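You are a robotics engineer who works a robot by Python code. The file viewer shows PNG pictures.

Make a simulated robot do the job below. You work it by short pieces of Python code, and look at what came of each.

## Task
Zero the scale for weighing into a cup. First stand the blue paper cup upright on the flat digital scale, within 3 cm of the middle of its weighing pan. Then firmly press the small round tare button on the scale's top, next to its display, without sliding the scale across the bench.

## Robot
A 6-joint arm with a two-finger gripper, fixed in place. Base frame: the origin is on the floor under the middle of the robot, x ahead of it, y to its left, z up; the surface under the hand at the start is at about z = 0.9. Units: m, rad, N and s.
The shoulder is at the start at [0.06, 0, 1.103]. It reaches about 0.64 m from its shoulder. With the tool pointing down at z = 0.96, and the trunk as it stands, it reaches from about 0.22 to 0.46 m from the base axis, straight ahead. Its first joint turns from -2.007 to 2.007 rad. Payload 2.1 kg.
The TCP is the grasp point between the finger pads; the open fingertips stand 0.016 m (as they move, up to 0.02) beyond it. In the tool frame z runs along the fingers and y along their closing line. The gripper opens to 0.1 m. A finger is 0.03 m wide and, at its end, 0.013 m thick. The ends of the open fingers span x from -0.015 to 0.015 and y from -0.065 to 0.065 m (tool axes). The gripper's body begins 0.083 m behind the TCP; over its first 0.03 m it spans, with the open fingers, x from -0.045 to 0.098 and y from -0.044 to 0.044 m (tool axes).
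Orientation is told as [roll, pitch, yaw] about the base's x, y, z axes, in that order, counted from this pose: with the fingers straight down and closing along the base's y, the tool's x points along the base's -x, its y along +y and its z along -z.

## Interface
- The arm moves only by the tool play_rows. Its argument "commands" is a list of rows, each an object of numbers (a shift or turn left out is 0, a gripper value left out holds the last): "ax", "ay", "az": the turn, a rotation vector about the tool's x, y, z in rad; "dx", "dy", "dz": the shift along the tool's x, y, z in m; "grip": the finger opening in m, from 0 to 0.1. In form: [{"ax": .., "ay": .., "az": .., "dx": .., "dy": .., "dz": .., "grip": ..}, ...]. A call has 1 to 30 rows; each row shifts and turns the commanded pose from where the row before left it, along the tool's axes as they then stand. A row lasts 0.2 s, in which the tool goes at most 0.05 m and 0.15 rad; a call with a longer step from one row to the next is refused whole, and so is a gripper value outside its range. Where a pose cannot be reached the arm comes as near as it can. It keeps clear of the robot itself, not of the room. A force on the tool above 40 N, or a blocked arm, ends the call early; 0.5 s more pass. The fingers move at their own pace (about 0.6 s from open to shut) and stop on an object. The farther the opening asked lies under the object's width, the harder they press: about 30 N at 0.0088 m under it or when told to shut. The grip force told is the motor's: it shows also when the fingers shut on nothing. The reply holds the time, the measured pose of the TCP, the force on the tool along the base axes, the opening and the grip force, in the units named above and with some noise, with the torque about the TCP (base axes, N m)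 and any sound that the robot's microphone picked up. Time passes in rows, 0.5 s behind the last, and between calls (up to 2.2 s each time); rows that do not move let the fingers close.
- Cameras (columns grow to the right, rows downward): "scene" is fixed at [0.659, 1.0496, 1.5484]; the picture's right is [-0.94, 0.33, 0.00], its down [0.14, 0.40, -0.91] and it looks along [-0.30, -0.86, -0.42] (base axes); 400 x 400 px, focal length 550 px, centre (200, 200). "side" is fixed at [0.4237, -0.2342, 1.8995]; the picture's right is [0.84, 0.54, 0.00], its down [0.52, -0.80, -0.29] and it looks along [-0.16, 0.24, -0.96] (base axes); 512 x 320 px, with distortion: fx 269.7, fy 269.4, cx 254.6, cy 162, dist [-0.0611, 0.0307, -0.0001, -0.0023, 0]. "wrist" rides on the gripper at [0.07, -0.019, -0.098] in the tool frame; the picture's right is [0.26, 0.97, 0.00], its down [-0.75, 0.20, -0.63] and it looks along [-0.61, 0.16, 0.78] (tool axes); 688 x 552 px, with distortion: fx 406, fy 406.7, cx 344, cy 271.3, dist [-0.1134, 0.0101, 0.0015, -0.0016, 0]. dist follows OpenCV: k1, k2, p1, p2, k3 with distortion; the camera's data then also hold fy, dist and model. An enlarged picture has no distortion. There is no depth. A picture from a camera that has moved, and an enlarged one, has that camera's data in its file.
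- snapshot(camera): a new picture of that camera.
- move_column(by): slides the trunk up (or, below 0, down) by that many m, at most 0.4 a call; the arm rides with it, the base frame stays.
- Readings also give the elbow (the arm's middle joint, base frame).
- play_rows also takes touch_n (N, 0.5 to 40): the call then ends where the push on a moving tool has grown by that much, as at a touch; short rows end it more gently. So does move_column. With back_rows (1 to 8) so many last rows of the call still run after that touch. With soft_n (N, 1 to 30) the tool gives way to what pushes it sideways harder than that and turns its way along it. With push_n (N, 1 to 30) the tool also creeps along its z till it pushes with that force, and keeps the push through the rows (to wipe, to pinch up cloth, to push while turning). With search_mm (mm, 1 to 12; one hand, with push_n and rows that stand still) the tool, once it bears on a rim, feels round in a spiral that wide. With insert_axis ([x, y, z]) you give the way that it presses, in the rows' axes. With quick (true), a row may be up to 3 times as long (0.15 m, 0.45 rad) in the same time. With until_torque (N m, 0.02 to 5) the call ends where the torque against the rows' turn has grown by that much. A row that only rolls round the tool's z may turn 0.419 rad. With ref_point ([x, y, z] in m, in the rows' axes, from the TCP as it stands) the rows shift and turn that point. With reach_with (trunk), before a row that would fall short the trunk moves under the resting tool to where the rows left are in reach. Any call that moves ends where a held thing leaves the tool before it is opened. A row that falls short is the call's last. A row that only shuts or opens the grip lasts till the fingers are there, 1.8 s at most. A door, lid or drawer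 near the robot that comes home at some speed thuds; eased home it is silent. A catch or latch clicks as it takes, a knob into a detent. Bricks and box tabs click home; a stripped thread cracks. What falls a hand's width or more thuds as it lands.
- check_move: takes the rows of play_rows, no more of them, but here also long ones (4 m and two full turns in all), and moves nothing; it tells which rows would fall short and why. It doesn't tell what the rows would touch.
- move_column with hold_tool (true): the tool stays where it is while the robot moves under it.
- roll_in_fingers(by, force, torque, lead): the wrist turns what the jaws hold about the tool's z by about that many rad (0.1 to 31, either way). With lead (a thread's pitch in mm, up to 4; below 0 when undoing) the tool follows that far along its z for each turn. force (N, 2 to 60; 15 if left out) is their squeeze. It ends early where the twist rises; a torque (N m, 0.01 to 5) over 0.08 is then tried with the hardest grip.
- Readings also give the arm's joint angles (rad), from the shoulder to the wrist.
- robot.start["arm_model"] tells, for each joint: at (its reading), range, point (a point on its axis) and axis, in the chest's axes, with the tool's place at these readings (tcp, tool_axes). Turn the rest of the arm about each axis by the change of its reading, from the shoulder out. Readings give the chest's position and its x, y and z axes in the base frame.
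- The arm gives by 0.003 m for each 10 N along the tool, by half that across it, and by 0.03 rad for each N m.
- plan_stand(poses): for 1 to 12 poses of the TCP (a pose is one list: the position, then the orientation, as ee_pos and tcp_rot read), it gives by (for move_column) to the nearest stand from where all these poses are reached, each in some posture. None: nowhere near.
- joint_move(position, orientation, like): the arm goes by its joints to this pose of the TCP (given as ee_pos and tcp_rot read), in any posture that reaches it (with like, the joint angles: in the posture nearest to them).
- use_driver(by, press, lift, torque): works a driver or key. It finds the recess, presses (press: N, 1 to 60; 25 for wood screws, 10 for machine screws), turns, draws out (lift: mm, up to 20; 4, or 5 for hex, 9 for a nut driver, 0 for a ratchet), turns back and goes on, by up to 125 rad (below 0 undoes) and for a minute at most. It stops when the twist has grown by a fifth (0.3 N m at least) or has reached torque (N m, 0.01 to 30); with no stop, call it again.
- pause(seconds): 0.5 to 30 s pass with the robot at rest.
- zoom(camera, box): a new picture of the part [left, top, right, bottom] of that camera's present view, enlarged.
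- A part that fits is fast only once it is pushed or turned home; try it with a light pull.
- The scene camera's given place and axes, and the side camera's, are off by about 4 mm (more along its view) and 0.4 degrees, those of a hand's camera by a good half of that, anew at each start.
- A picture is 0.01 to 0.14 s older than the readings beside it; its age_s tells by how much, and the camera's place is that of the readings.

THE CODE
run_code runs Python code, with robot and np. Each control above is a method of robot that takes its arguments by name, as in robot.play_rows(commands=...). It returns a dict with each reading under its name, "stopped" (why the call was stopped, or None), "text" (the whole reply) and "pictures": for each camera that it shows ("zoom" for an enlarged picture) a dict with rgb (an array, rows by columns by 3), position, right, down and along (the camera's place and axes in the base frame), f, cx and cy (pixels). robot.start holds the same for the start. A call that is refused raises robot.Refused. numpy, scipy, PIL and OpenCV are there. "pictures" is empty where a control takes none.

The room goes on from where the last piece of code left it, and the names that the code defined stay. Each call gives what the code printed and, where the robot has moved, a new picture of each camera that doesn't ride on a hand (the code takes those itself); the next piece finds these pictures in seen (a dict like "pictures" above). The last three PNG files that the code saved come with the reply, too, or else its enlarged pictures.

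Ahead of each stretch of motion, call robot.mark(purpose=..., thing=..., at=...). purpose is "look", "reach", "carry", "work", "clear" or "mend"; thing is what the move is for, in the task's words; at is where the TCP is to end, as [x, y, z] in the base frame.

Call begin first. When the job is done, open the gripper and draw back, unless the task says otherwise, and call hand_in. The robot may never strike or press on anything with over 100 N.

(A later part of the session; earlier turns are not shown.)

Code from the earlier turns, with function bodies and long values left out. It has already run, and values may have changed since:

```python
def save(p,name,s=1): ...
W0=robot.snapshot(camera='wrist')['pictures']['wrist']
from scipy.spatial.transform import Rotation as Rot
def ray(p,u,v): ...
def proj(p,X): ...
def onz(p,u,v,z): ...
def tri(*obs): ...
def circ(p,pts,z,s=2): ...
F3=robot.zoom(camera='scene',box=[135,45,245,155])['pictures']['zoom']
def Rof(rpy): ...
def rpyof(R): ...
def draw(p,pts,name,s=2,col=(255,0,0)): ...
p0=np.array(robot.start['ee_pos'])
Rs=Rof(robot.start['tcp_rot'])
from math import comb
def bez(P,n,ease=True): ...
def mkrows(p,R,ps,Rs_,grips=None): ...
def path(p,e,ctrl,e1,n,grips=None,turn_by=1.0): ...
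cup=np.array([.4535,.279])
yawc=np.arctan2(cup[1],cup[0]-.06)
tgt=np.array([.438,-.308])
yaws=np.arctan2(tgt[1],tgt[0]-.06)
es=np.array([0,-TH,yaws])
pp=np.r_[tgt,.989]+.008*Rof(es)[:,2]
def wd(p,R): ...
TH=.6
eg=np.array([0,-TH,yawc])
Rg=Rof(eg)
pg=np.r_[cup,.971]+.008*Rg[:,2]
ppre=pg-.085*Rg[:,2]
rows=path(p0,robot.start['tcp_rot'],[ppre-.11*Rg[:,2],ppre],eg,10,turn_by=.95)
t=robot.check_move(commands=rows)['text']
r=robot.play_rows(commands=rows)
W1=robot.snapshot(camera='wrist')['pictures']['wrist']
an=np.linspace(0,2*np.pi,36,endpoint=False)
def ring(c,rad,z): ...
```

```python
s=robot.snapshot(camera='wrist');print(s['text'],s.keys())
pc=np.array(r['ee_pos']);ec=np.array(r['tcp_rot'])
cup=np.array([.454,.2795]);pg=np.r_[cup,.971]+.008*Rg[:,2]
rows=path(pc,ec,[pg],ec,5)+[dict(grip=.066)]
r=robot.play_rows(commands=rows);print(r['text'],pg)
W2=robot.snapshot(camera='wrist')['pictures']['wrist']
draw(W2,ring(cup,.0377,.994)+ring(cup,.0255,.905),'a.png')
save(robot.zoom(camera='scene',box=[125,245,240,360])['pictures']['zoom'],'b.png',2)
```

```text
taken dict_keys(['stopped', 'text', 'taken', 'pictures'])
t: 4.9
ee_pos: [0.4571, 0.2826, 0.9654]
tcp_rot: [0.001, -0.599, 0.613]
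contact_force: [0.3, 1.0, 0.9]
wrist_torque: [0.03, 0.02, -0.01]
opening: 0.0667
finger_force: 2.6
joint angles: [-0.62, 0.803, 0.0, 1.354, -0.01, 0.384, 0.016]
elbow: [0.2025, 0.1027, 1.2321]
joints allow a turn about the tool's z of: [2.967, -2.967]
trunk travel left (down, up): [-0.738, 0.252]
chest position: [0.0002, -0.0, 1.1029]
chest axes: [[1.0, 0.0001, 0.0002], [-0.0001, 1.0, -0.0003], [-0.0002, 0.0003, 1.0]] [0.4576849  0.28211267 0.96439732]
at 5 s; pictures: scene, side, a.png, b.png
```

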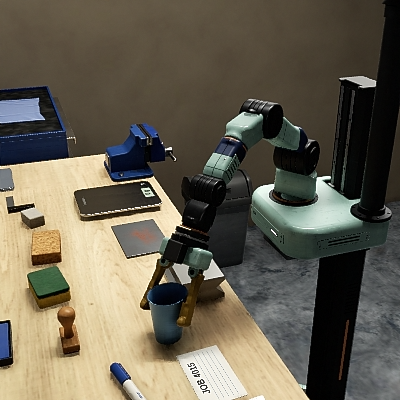

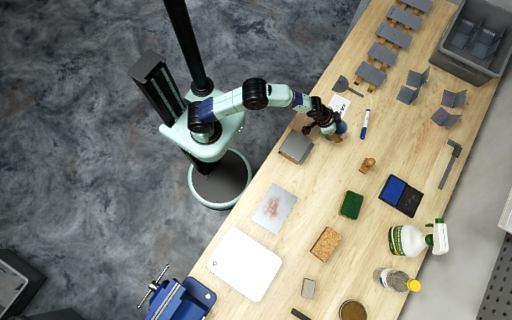

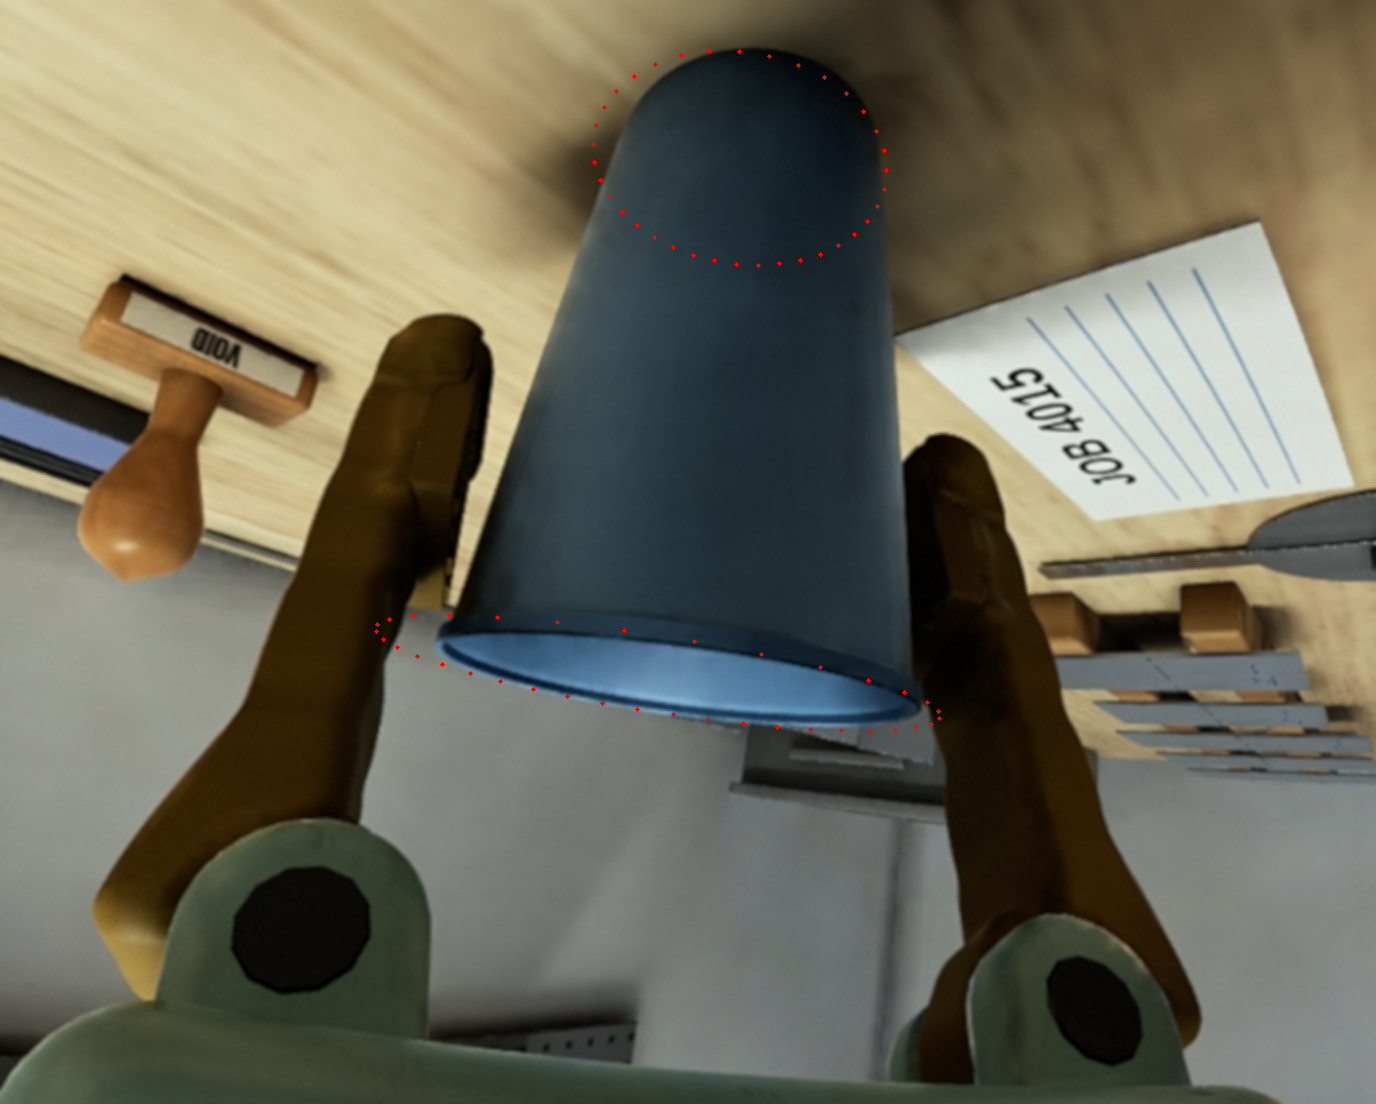

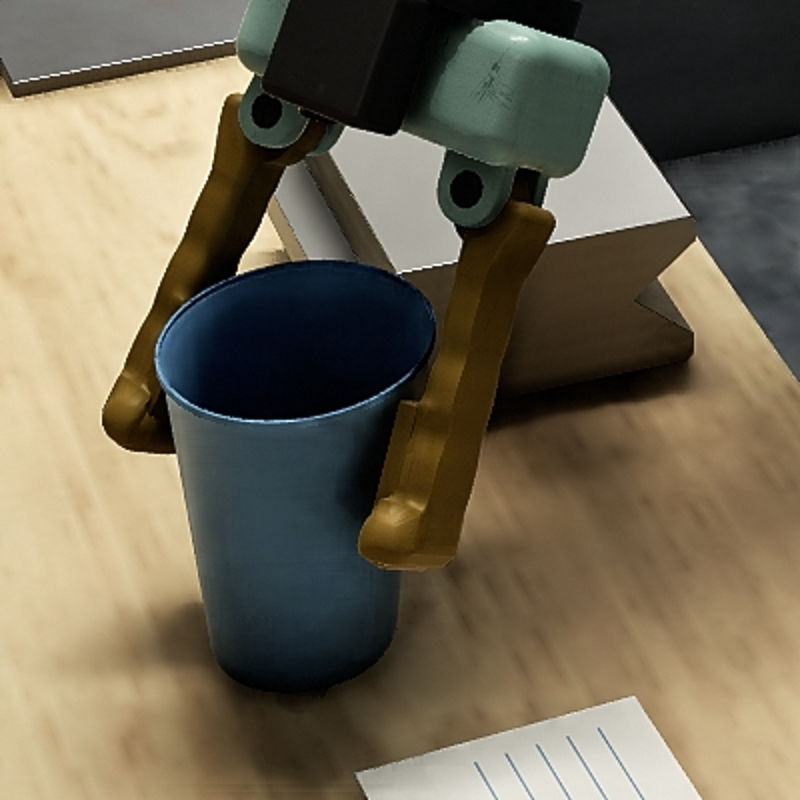

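```python
G1=robot.zoom(camera='side',box=[296,103,376,153])['pictures']['zoom']
G2=robot.zoom(camera='scene',box=[125,260,225,360])['pictures']['zoom']
draw(G1,ring([.4572,.2792],.0375,.994)+ring([.4568,.2775],.0252,.905),'a.png')
draw(G2,ring([.4507,.2773],.038,.994)+ring([.4514,.2804],.0257,.905),'b.png')
```

```text
at 5 s; pictures: a.png, b.png
```

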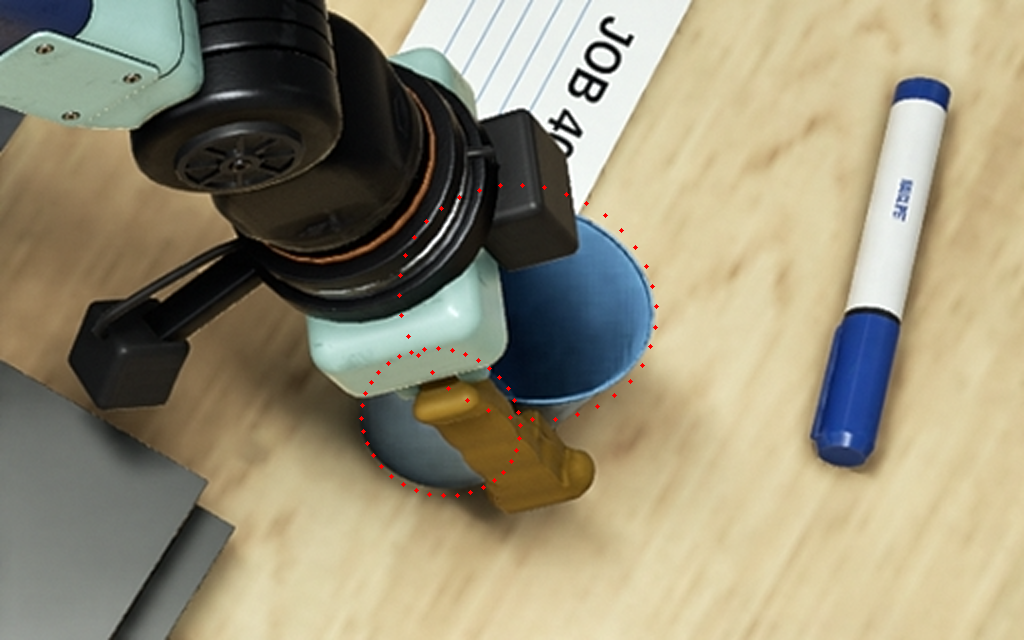

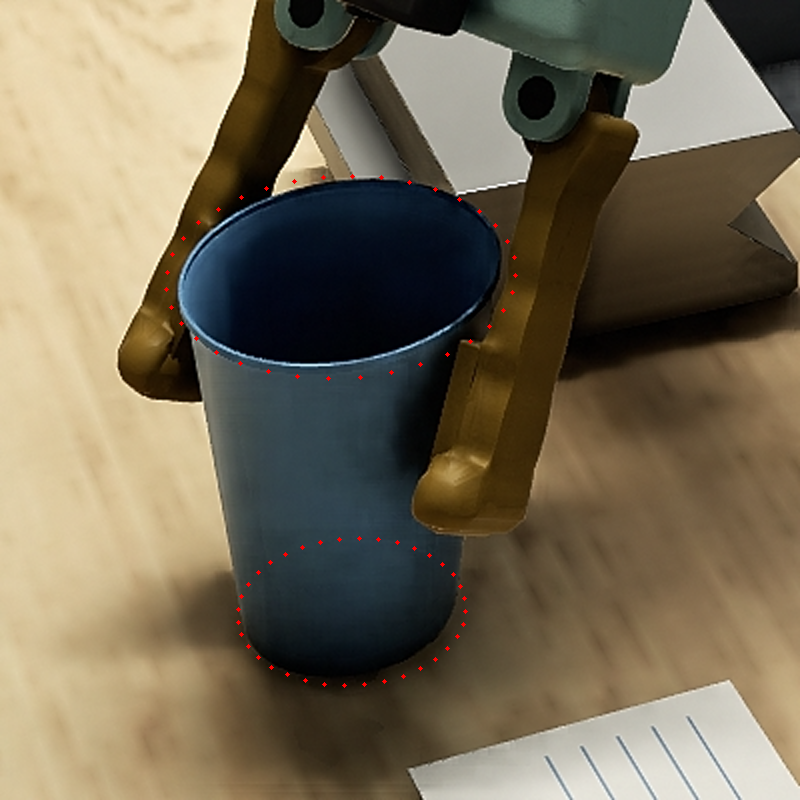

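```python
pc=np.array(r['ee_pos']);ec=np.array(r['tcp_rot']);zg=pc[2]
es=np.array([0,-TH,yaws]);Rp=Rof(es)
pp=np.r_[tgt,.971+.018]+.008*Rp[:,2]
pa=pp+[0,0,.02]
# lift, arc, come down
from scipy.interpolate import BSpline
def bsp(P,n,k=3,lin=.3):
    P=np.array(P,float);m=len(P);k=min(k,m-1)
    kn=np.r_[[0]*k,np.linspace(0,1,m-k+1),[1]*k]
    C=BSpline(kn,P,k)(np.linspace(0,1,800))
    L=np.r_[0,np.cumsum(np.linalg.norm(np.diff(C,axis=0),axis=1))]
    u=np.arange(1,n+1)/n;s=lin*u+(1-lin)*(3*u**2-2*u**3)
    return np.array([np.interp(s*L[-1],L,C[:,j]) for j in range(3)]).T,s
ps,s=bsp([pc,pc+[0,0,.035],pc+[-.003,-.02,.085],[.455,0,1.065],pa+[0,.03,.045],pa+[0,0,.02],pa],22,lin=.2)
fr=np.clip((pc[1]-ps[:,1])/(pc[1]-pa[1]),0,1)
rows=mkrows(pc,Rof(ec),ps,[Rof(ec+(es-ec)*f) for f in fr])
print(ps.round(3),max(np.linalg.norm([q['dx'],q['dy'],q['dz']]) for q in rows),max(np.linalg.norm([q['ax'],q['ay'],q['az']]) for q in rows))
t=robot.check_move(commands=rows)['text'];print(t)
assert 'every row' in t
robot.mark(purpose='carry',thing='blue paper cup',at=pp.tolist())
r=robot.play_rows(commands=rows);print(r['text'],pa,es)
W3=robot.snapshot(camera='wrist')['pictures']['wrist']
save(W3,'a.png',2)
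H1=robot.zoom(camera='scene',box=[65,125,175,235])['pictures']['zoom'];save(H1,'b.png',2)
H2=robot.zoom(camera='side',box=[195,215,295,315])['pictures']['zoom'];save(H2,'c.png',2)
```

```text
[[ 0.457  0.282  0.975]
 [ 0.457  0.28   0.99 ]
 [ 0.456  0.273  1.008]
 [ 0.456  0.255  1.026]
 [ 0.455  0.229  1.039]
 [ 0.455  0.197  1.047]
 [ 0.455  0.161  1.052]
 [ 0.454  0.123  1.056]
 [ 0.454  0.083  1.058]
 [ 0.453  0.042  1.059]
 [ 0.453 -0.     1.06 ]
 [ 0.452 -0.042  1.059]
 [ 0.45  -0.084  1.058]
 [ 0.449 -0.124  1.056]
 [ 0.447 -0.162  1.053]
 [ 0.446 -0.198  1.05 ]
 [ 0.444 -0.23   1.046]
 [ 0.443 -0.259  1.041]
 [ 0.442 -0.283  1.034]
 [ 0.442 -0.301  1.024]
 [ 0.442 -0.31   1.011]
 [ 0.442 -0.311  1.002]] 0.04191727313022727 0.09161174818574376
every row is in reach
t: 9.7
ee_pos: [0.4409, -0.3111, 1.0034]
tcp_rot: [0.008, -0.603, -0.686]
contact_force: [0.0, -0.3, 1.4]
wrist_torque: [-0.05, 0.01, -0.02]
opening: 0.0669
finger_force: 2.2
joint angles: [0.691, 0.754, 0.0, 1.253, 0.017, 0.532, -0.019]
elbow: [0.192, -0.1093, 1.2435]
joints allow a turn about the tool's z of: [2.967, -2.967]
trunk travel left (down, up): [-0.738, 0.252]
chest position: [0.0004, -0.0003, 1.1029]
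chest axes: [[1.0, 0.0, 0.0], [0.0, 1.0, 0.0], [0.0, 0.0, 1.0]] [ 0.44150184 -0.31085336  1.00239732] [ 0.         -0.6        -0.68370931]
at 10 s; pictures: scene, side, a.png, b.png, c.png
```

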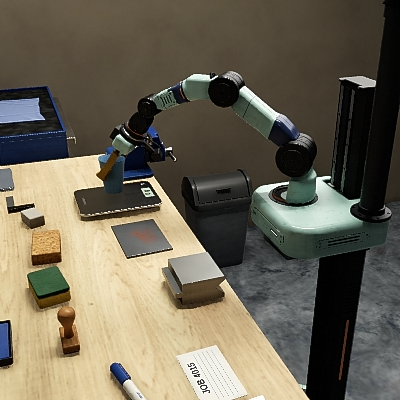

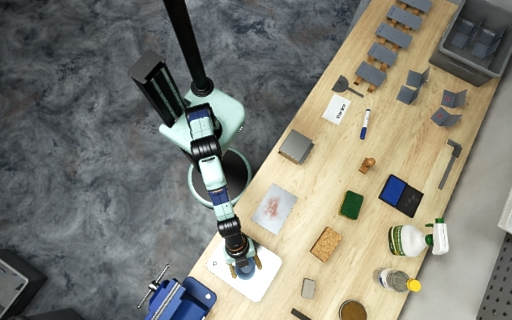

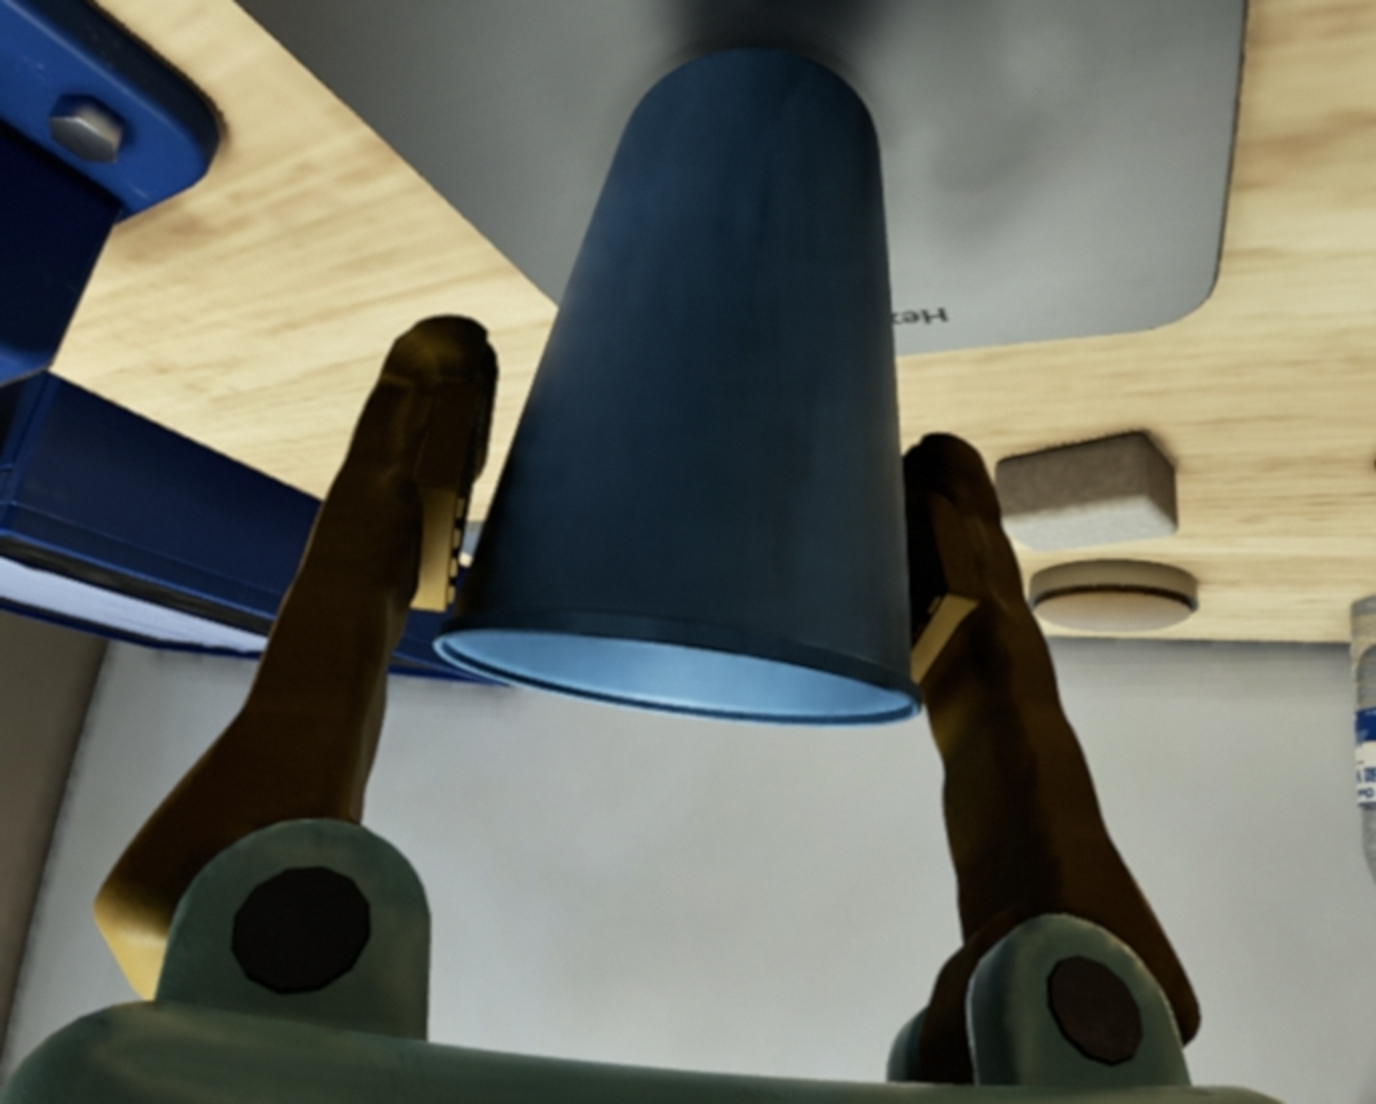

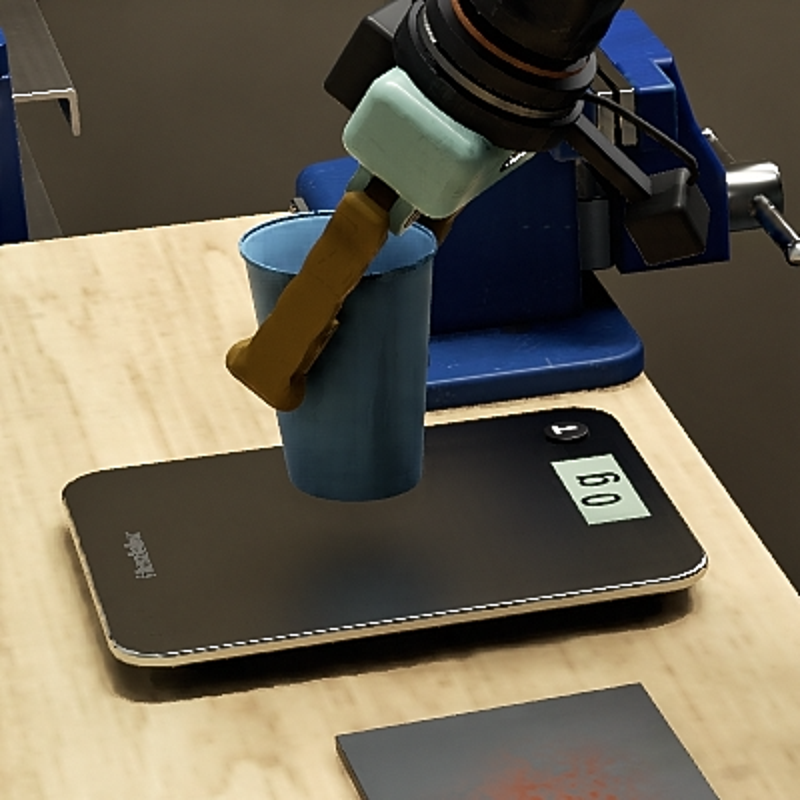

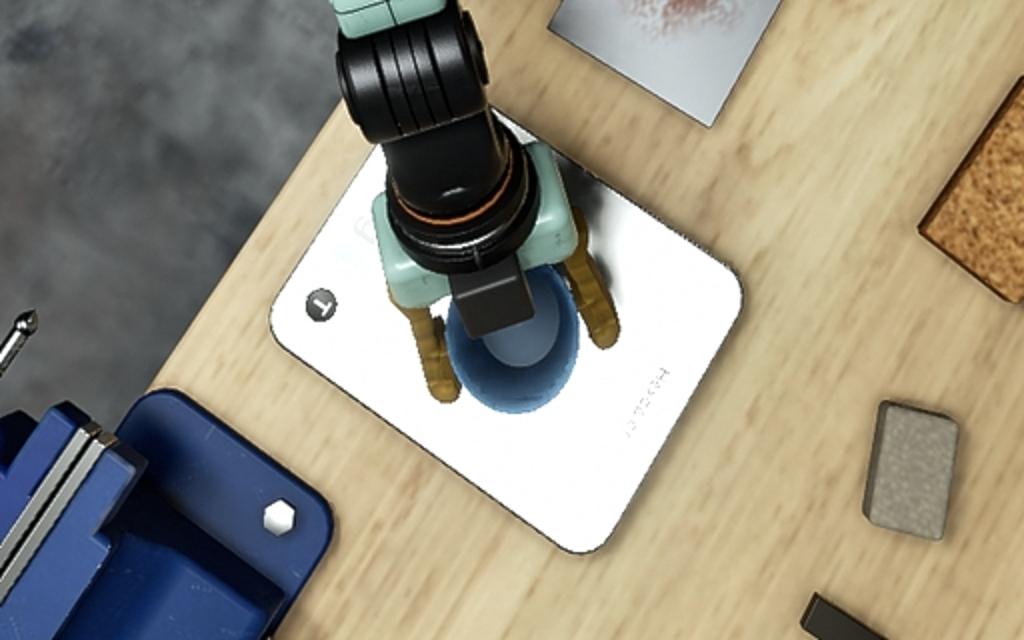

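```python
for z in (.918,.921,.924,.927):
    A=[onz(W3,u/2,v/2,z).round(4) for u,v in [(235,0),(557,305),(1247,0),(1220,270),(900,354),(1140,330)]]
    print(z,[a[1] for a in A[:4]],[a[0] for a in A[4:]])
print('card',tri((W0,931/1.5,303/1.5),(W1,1087/2,119/2),(W2,1259/2,222/2)))
print('card2',tri((W0,996/1.5,405/1.5),(W1,1023/2,399/2),(W2,1096/2,520/2)))
print('cup bottom (side)',onz(H2,520/2,322/2,.945))
```

```text
0.918 [np.float64(-0.3946), np.float64(-0.3942), np.float64(-0.228), np.float64(-0.2274)] [np.float64(0.539), np.float64(0.5389)]
0.921 [np.float64(-0.3913), np.float64(-0.3909), np.float64(-0.2287), np.float64(-0.2281)] [np.float64(0.5342), np.float64(0.5342)]
0.924 [np.float64(-0.3879), np.float64(-0.3876), np.float64(-0.2293), np.float64(-0.2287)] [np.float64(0.5295), np.float64(0.5294)]
0.927 [np.float64(-0.3846), np.float64(-0.3843), np.float64(-0.23), np.float64(-0.2294)] [np.float64(0.5248), np.float64(0.5247)]
card (array([0.3829, 0.3358, 0.9035]), [0.0002, 0.0005, 0.0005])
card2 (array([0.4502, 0.4647, 0.9038]), [0.0013, 0.0013, 0.0003])
cup bottom (side) [ 0.44028757 -0.30989677  0.945     ]
at 10 s; pictures: none, as the robot has not moved
```

```python
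pc=np.array(r['ee_pos']);ec=np.array(r['tcp_rot'])
ps=[pc-[0,0,d] for d in (.005,.010,.014,.017,.019,.021,.0225,.024)]
rows=mkrows(pc,Rof(ec),ps,[Rof(ec)]*len(ps))
r=robot.play_rows(commands=rows,touch_n=2);print(r['text'])
W4=robot.snapshot(camera='wrist')['pictures']['wrist']
save(W4,'a.png',2)
H1=robot.zoom(camera='scene',box=[65,125,175,235])['pictures']['zoom'];save(H1,'b.png',2)
```

```text
t: 11.6
ee_pos: [0.4413, -0.3115, 0.9831]
tcp_rot: [0.005, -0.602, -0.687]
contact_force: [-0.7, 0.4, 0.7]
wrist_torque: [-0.03, -0.02, 0.04]
opening: 0.0668
finger_force: 1.3
joint angles: [0.691, 0.794, 0.0, 1.278, 0.019, 0.466, -0.021]
elbow: [0.1942, -0.1131, 1.2341]
joints allow a turn about the tool's z of: [2.967, -2.967]
trunk travel left (down, up): [-0.738, 0.252]
chest position: [0.0005, -0.0003, 1.1029]
chest axes: [[1.0, 0.0, -0.0001], [0.0, 1.0, 0.0], [0.0001, 0.0, 1.0]]
stopped in row 7: the force on the tool changed by as much as was asked; the commanded pose now lies on the row's line, as far along as the tool got
at 12 s; pictures: scene, side, a.png, b.png
```

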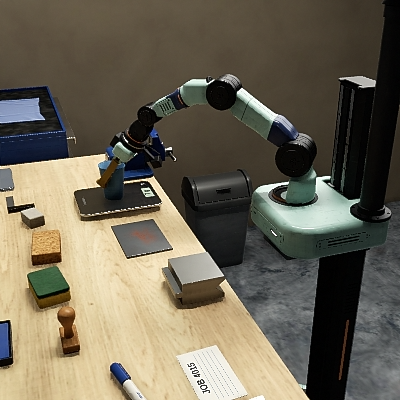

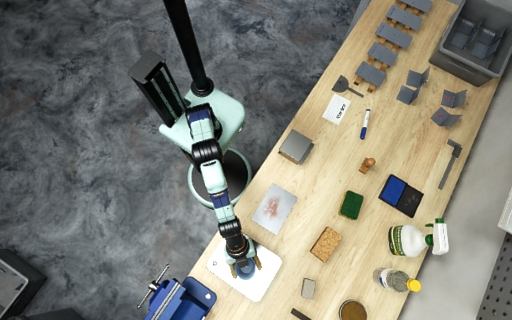

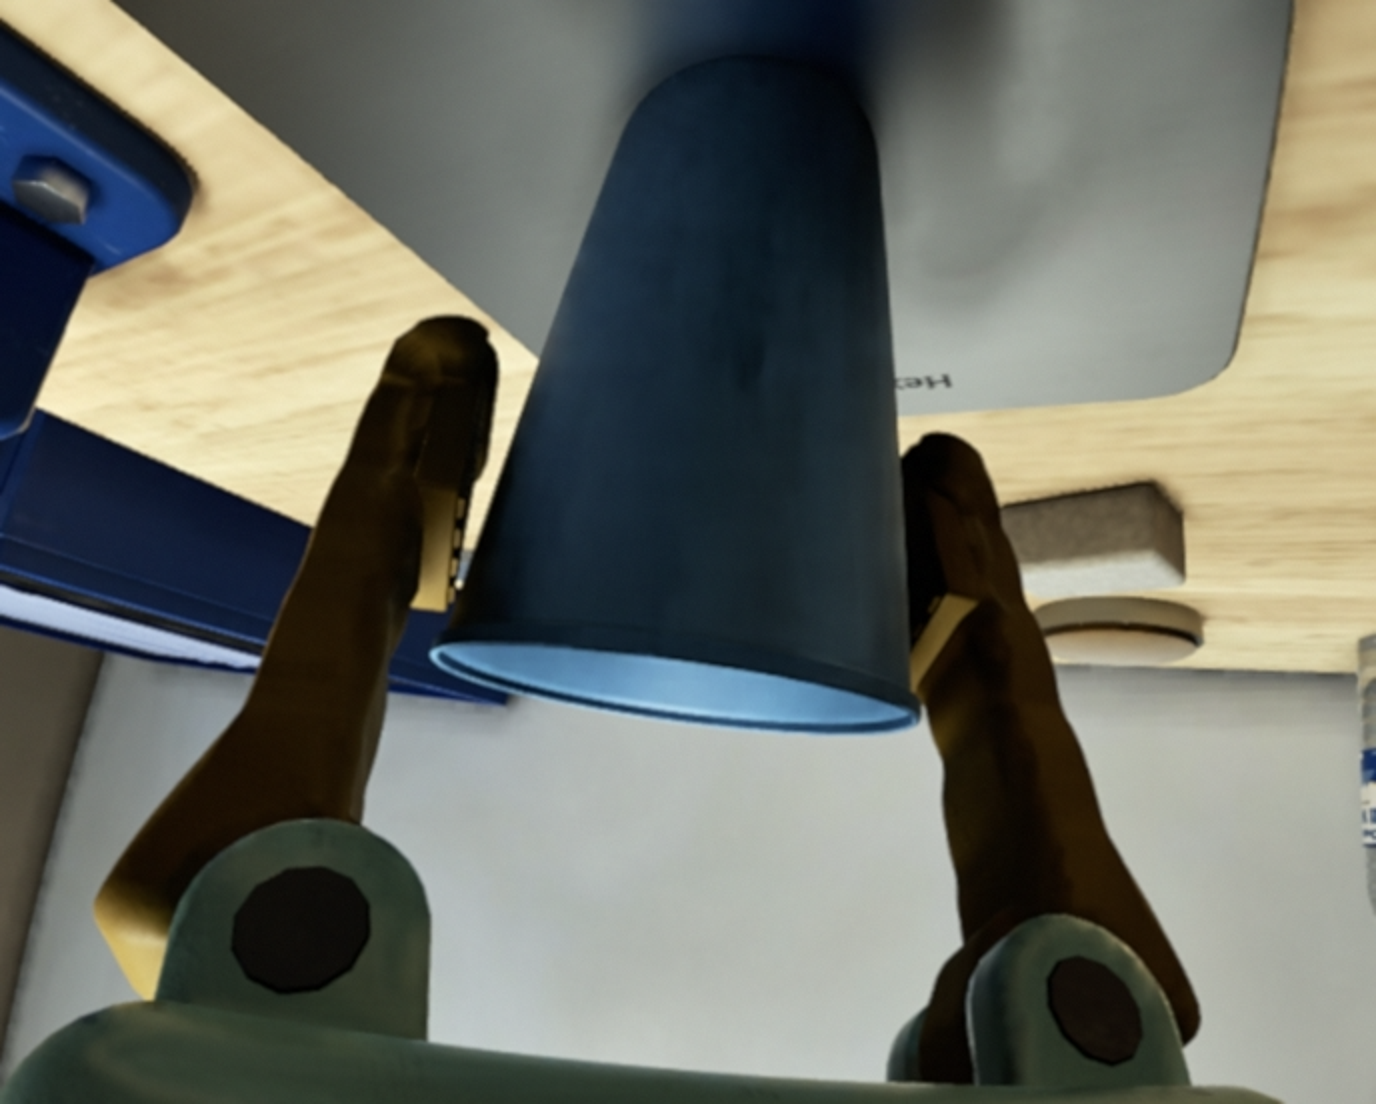

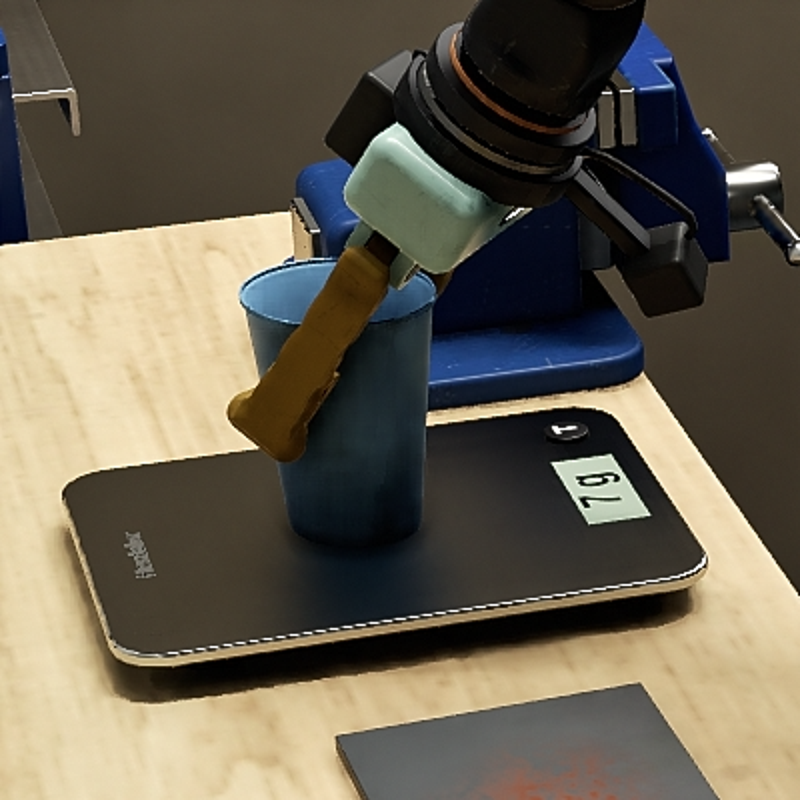

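```python
pc=np.array(r['ee_pos']);ec=np.array(r['tcp_rot']);Rc=Rof(ec)
cup2=(pc-.008*Rc[:,2])[:2];print(cup2)
btn=np.array([.342,-.362,.9235]);eb=np.array([0,-.3,np.arctan2(btn[1],btn[0]-.06)]);Rb=Rof(eb)
tip=np.array([.011,0,.018])
pb=btn-Rb@tip;ph=pb+[0,0,.022];print(pb,wd(ph,Rb),wd(pb,Rb))
ps,s=bsp([pc,pc-.06*Rc[:,2],pc-.115*Rc[:,2],[.34,-.315,1.045],ph+[-.007,.009,.035],ph],14,lin=.4)
fr=np.clip((s-.3)/.6,0,1)
RR=[Rof(ec+(eb-ec)*f) for f in fr]
k0=int(np.argmax(s>.42))
grips=[None]*len(ps);grips[k0]=0.0
rows=mkrows(pc,Rc,ps,RR,grips)
cupp=np.array([q for z in np.linspace(.921,1.012,20) for q in ring(cup2,.0255+(z-.921)/.091*.0122,z)])
for i,(p,R) in enumerate(zip(ps,RR)):
    out=[]
    for w in (.05,.025,0.):
        f=np.array([p+R@np.array([x,sg*((w+(.022-w)*(-z/.075))+t),z]) for x in(-.015,0,.015) for sg in(-1,1) for t in(0,.014) for z in np.linspace(-.075,.02,12)])
        out.append(round(np.linalg.norm(f[:,None]-cupp[None],axis=2).min(),3))
    print(i,p.round(3),out,grips[i],round(wd(p,R),3))
print(robot.check_move(commands=rows)['text'])
```

```text
[ 0.43777204 -0.30865773]
[ 0.34518908 -0.36609378  0.94394678] 0.4056956705341639 0.40231289016885524
0 [ 0.437 -0.308  0.991] [np.float64(0.006), np.float64(0.001), np.float64(0.003)] None 0.369
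1 [ 0.431 -0.303  1.002] [np.float64(0.01), np.float64(0.002), np.float64(0.002)] None 0.364
2 [ 0.424 -0.298  1.016] [np.float64(0.016), np.float64(0.001), np.float64(0.002)] None 0.358
3 [ 0.415 -0.291  1.031] [np.float64(0.022), np.float64(0.002), np.float64(0.002)] None 0.352
4 [ 0.403 -0.285  1.048] [np.float64(0.031), np.float64(0.016), np.float64(0.013)] None 0.347
5 [ 0.386 -0.283  1.062] [np.float64(0.041), np.float64(0.033), np.float64(0.033)] None 0.35
6 [ 0.366 -0.294  1.059] [np.float64(0.034), np.float64(0.033), np.float64(0.037)] 0.0 0.352
7 [ 0.353 -0.31   1.047] [np.float64(0.021), np.float64(0.024), np.float64(0.036)] None 0.359
8 [ 0.345 -0.325  1.033] [np.float64(0.007), np.float64(0.014), np.float64(0.04)] None 0.369
9 [ 0.341 -0.339  1.017] [np.float64(0.005), np.float64(0.02), np.float64(0.047)] None 0.381
10 [ 0.341 -0.351  1.002] [np.float64(0.002), np.float64(0.028), np.float64(0.049)] None 0.393
11 [ 0.342 -0.359  0.987] [np.float64(0.003), np.float64(0.032), np.float64(0.048)] None 0.402
12 [ 0.344 -0.363  0.975] [np.float64(0.007), np.float64(0.033), np.float64(0.046)] None 0.404
13 [ 0.345 -0.366  0.966] [np.float64(0.008), np.float64(0.034), np.float64(0.043)] None 0.406
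every row is in reach
at 12 s; pictures: scene, side
```

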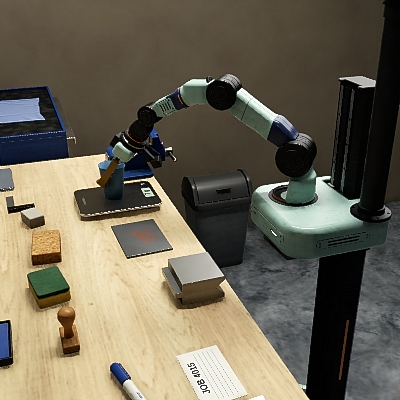

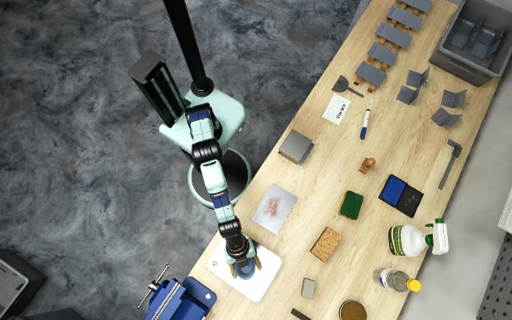

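```python
eb[1]=-.33;Rb=Rof(eb);pb=btn-Rb@tip;ph=pb+[0,0,.022]
ps,s=bsp([pc,pc-.06*Rc[:,2],pc-.115*Rc[:,2],[.328,-.305,1.05],ph+[-.014,.010,.035],ph],16,lin=.5)
fr=np.clip((s-.3)/.6,0,1)
RR=[Rof(ec+(eb-ec)*f) for f in fr]
cl=[]
for i,(p,R) in enumerate(zip(ps,RR)):
    out=[]
    for w in (.05,.025,0.):
        f=np.array([p+R@np.array([x,sg*((w+(.022-w)*(-z/.075))+t),z]) for x in(-.015,0,.015) for sg in(-1,1) for t in(0,.014) for z in np.linspace(-.075,.02,12)])
        out.append(round(float(np.linalg.norm(f[:,None]-cupp[None],axis=2).min()),3))
    cl.append(out);print(i,p.round(3),out)
k0=next(i for i,c in enumerate(cl) if min(c)>.012)+1
grips=[None]*len(ps);grips[k0]=0.0;print(k0)
assert min(c[0] for c in cl[k0:k0+5])>.008
rows=[dict(grip=.1)]+mkrows(pc,Rc,ps,RR,grips)
t=robot.check_move(commands=rows)['text'];assert 'every row' in t,t
robot.mark(purpose='clear',thing='blue paper cup',at=pc.tolist())
r=robot.play_rows(commands=rows[:1]);print(r['opening'],r['stopped'])
assert r['opening']>.095
robot.mark(purpose='reach',thing='tare button',at=ph.tolist())
r=robot.play_rows(commands=rows[1:]);print(r['text'],ph,eb)
W5=robot.snapshot(camera='wrist')['pictures']['wrist']
pc=np.array(r['ee_pos']);ec=np.array(r['tcp_rot']);Rc=Rof(ec)
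draw(W5,ring(btn,.0088,btn[2])+[pc+Rc@tip,pc],'a.png')
H1=robot.zoom(camera='scene',box=[85,135,175,225])['pictures']['zoom'];save(H1,'b.png',2)
H2=robot.zoom(camera='side',box=[195,215,295,315])['pictures']['zoom'];save(H2,'c.png',2)
```

```text
0 [ 0.437 -0.308  0.991] [0.006, 0.001, 0.003]
1 [ 0.431 -0.304  1.001] [0.01, 0.002, 0.002]
2 [ 0.425 -0.298  1.013] [0.015, 0.001, 0.003]
3 [ 0.417 -0.293  1.027] [0.02, 0.001, 0.004]
4 [ 0.408 -0.287  1.042] [0.027, 0.009, 0.005]
5 [ 0.396 -0.282  1.056] [0.038, 0.025, 0.023]
6 [ 0.378 -0.283  1.064] [0.044, 0.038, 0.038]
7 [ 0.359 -0.29   1.061] [0.04, 0.038, 0.043]
8 [ 0.346 -0.302  1.051] [0.03, 0.031, 0.043]
9 [ 0.337 -0.316  1.039] [0.016, 0.024, 0.046]
10 [ 0.333 -0.329  1.025] [0.003, 0.023, 0.052]
11 [ 0.333 -0.341  1.012] [0.003, 0.029, 0.054]
12 [ 0.335 -0.351  0.998] [0.004, 0.033, 0.054]
13 [ 0.338 -0.358  0.986] [0.006, 0.035, 0.051]
14 [ 0.342 -0.363  0.975] [0.008, 0.035, 0.047]
15 [ 0.345 -0.366  0.966] [0.008, 0.034, 0.044]
6
Traceback (most recent call last):
  File "code15", line 14, in <module>
    assert min(c[0] for c in cl[k0:k0+5])>.008
           ^^^^^^^^^^^^^^^^^^^^^^^^^^^^^^^^^^^
AssertionError
at 12 s; pictures: none, as the robot has not moved
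```

```python
ps,s=bsp([pc,pc-.06*Rc[:,2],pc-.115*Rc[:,2],[.322,-.315,1.055],ph+[-.016,.006,.035],ph],17,lin=.5)
fr=np.clip((s-.3)/.65,0,1)
RR=[Rof(ec+(eb-ec)*f) for f in fr]
cl=[]
for i,(p,R) in enumerate(zip(ps,RR)):
    out=[]
    for w in (.05,.025,0.):
        f=np.array([p+R@np.array([x,sg*((w+(.022-w)*(-z/.075))+t),z]) for x in(-.015,0,.015) for sg in(-1,1) for t in(0,.014) for z in np.linspace(-.075,.02,12)])
        out.append(round(float(np.linalg.norm(f[:,None]-cupp[None],axis=2).min()),3))
    cl.append(out);print(i,p.round(3),out,round(wd(p,R),3))
k0=next(i for i,c in enumerate(cl) if min(c)>.012)+1
grips=[None]*len(ps);grips[k0]=0.0;print(k0)
assert min(c[0] for c in cl[k0:k0+5])>.008
rows=[dict(grip=.1)]+mkrows(pc,Rc,ps,RR,grips)
t=robot.check_move(commands=rows)['text'];assert 'every row' in t,t
robot.mark(purpose='clear',thing='blue paper cup',at=pc.tolist())
r=robot.play_rows(commands=rows[:1]);print(r['opening'],r['stopped'])
assert r['opening']>.095
robot.mark(purpose='reach',thing='tare button',at=ph.tolist())
r=robot.play_rows(commands=rows[1:]);print(r['text'],ph,eb)
W5=robot.snapshot(camera='wrist')['pictures']['wrist']
pc=np.array(r['ee_pos']);ec=np.array(r['tcp_rot']);Rc=Rof(ec)
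draw(W5,ring(btn,.0088,btn[2])+[pc+Rc@tip,pc],'a.png')
H1=robot.zoom(camera='scene',box=[85,135,175,225])['pictures']['zoom'];save(H1,'b.png',2)
H2=robot.zoom(camera='side',box=[195,215,295,315])['pictures']['zoom'];save(H2,'c.png',2)
```

```text
0 [ 0.437 -0.308  0.991] [0.006, 0.001, 0.003] 0.369
1 [ 0.432 -0.304  1.   ] [0.009, 0.002, 0.002] 0.364
2 [ 0.426 -0.299  1.012] [0.014, 0.002, 0.003] 0.359
3 [ 0.419 -0.294  1.025] [0.019, 0.002, 0.002] 0.354
4 [ 0.41  -0.288  1.038] [0.025, 0.006, 0.002] 0.349
5 [ 0.399 -0.284  1.052] [0.035, 0.021, 0.018] 0.345
6 [ 0.384 -0.283  1.063] [0.043, 0.035, 0.035] 0.345
7 [ 0.366 -0.29   1.065] [0.043, 0.041, 0.043] 0.344
8 [ 0.35 -0.3   1.06] [0.038, 0.039, 0.047] 0.346
9 [ 0.339 -0.313  1.05 ] [0.028, 0.033, 0.05] 0.35
10 [ 0.332 -0.326  1.038] [0.015, 0.028, 0.053] 0.357
11 [ 0.33  -0.338  1.025] [0.003, 0.029, 0.058] 0.365
12 [ 0.331 -0.348  1.011] [0.005, 0.034, 0.059] 0.375
13 [ 0.333 -0.355  0.997] [0.007, 0.037, 0.057] 0.384
14 [ 0.337 -0.361  0.985] [0.008, 0.037, 0.053] 0.391
15 [ 0.341 -0.364  0.974] [0.009, 0.036, 0.048] 0.397
16 [ 0.345 -0.366  0.966] [0.008, 0.034, 0.044] 0.399
6
0.0997 None
t: 16.3
ee_pos: [0.3462, -0.3659, 0.966]
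tcp_rot: [-0.003, -0.331, -0.904]
contact_force: [-0.5, 0.4, 1.1]
wrist_torque: [-0.02, -0.01, 0.03]
opening: 0.0
finger_force: 27.5
joint angles: [0.909, 0.92, 0.0, 0.988, 0.0, 0.902, -0.005]
elbow: [0.1795, -0.1506, 1.2123]
joints allow a turn about the tool's z of: [2.967, -2.967]
trunk travel left (down, up): [-0.738, 0.252]
chest position: [0.0005, -0.0004, 1.1029]
chest axes: [[1.0, 0.0, -0.0001], [0.0, 1.0, 0.0001], [0.0001, -0.0001, 1.0]] [ 0.34481073 -0.36560811  0.96609324] [ 0.         -0.33       -0.90898863]
at 16 s; pictures: scene, side, a.png, b.png, c.png
```

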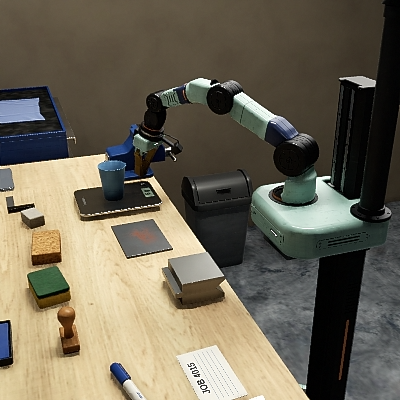

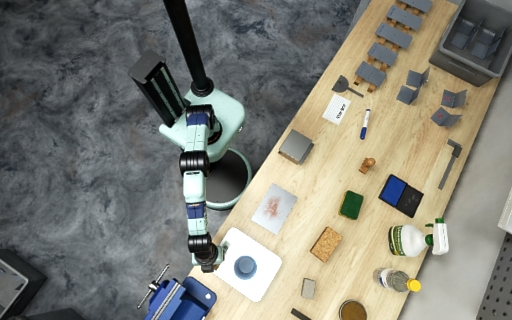

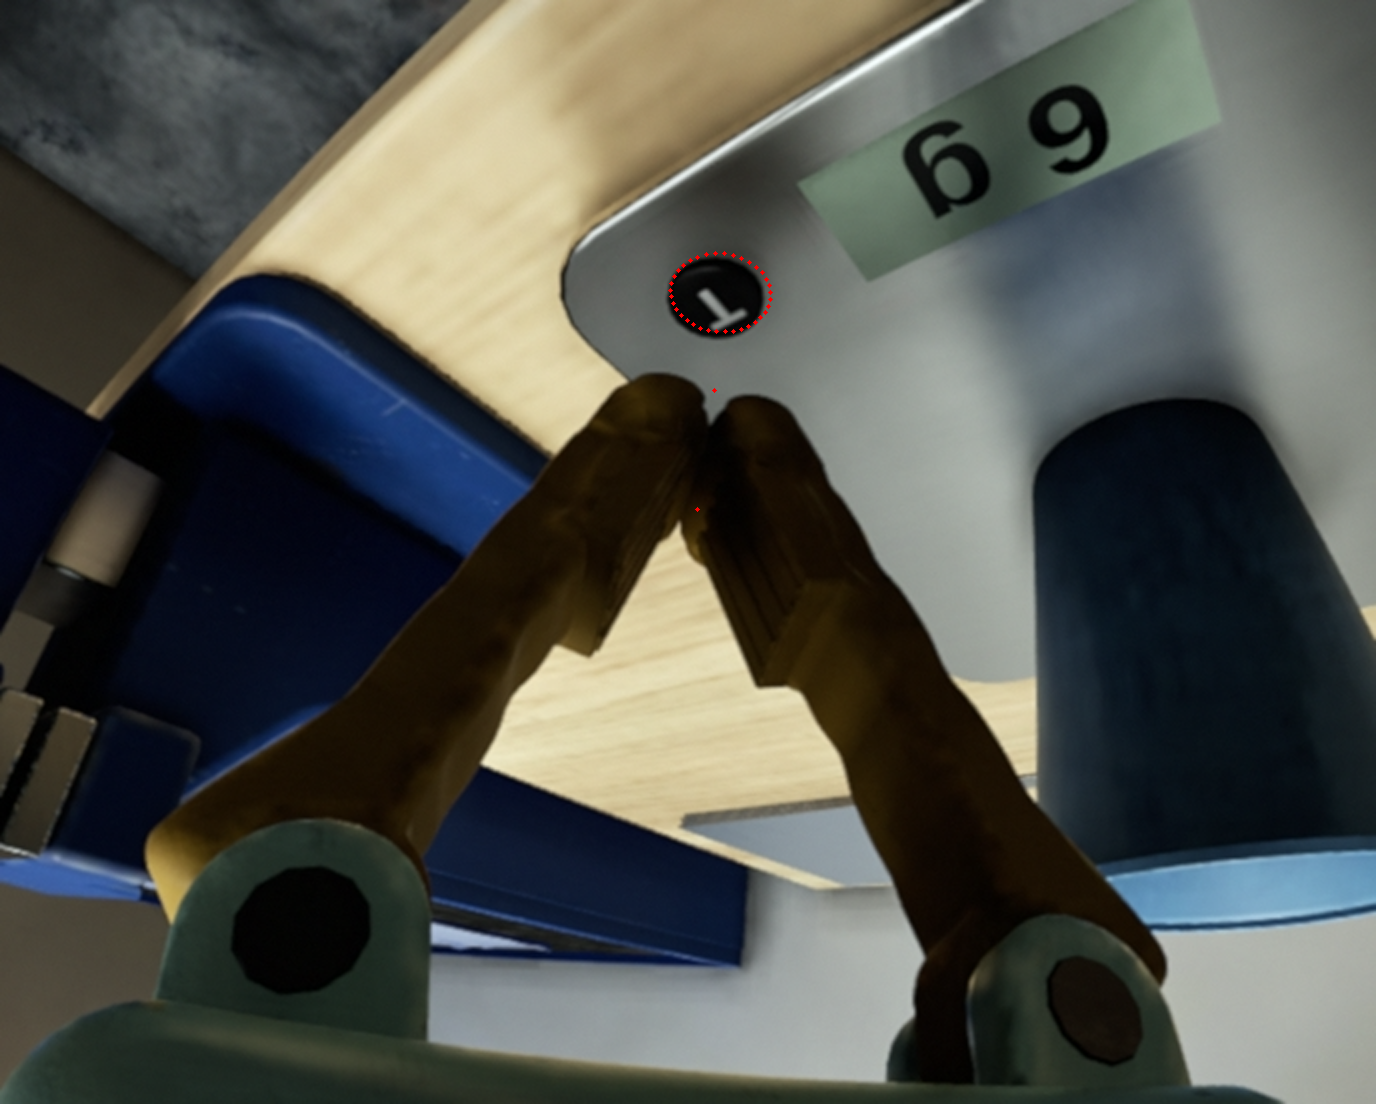

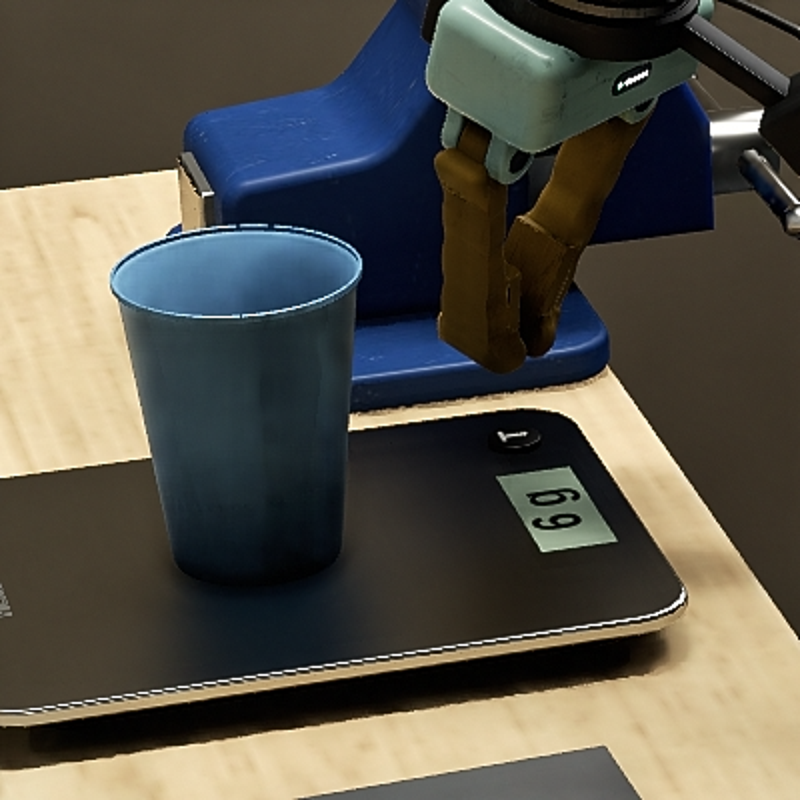

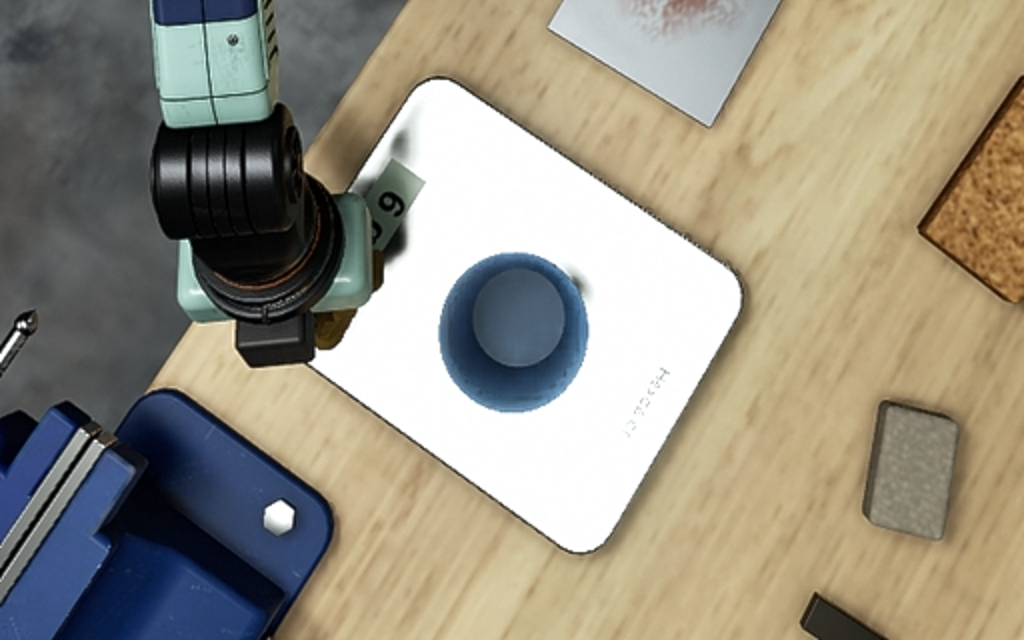

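```python
b,e_=tri((W5,716/2,303/2),(H1,514/2,436/2));print('btn',b,e_,onz(W5,716/2,303/2,.9235))
f1,e1=tri((W5,663/2,405/2),(H1,538/2,340/2));f2,e2=tri((W5,752/2,428/2),(H1,506/2,356/2));print(f1,e1,f2,e2,(f1+f2)/2)
print(Rc.T@(f1-pc),Rc.T@(f2-pc))
print('cup',onz(H2,518/2,318/2,.926))
save(robot.zoom(camera='wrist',box=[270,110,450,290])['pictures']['zoom'],'a.png',1.5)
save(robot.zoom(camera='scene',box=[120,150,170,200])['pictures']['zoom'],'b.png',2)
```

```text
btn [ 0.3415 -0.3623  0.926 ] [0.0001, 0.0001] [ 0.34323889 -0.36376907  0.9235    ]
[ 0.332  -0.3623  0.9577] [0.0002, 0.0002] [ 0.3442 -0.3551  0.9566] [0.0003, 0.0003] [ 0.3381  -0.3587   0.95715]
[ 0.01367833 -0.00891969  0.00410272] [0.01225073 0.00512505 0.00571432]
cup [ 0.43859127 -0.3102963   0.926     ]
at 16 s; pictures: a.png, b.png
```

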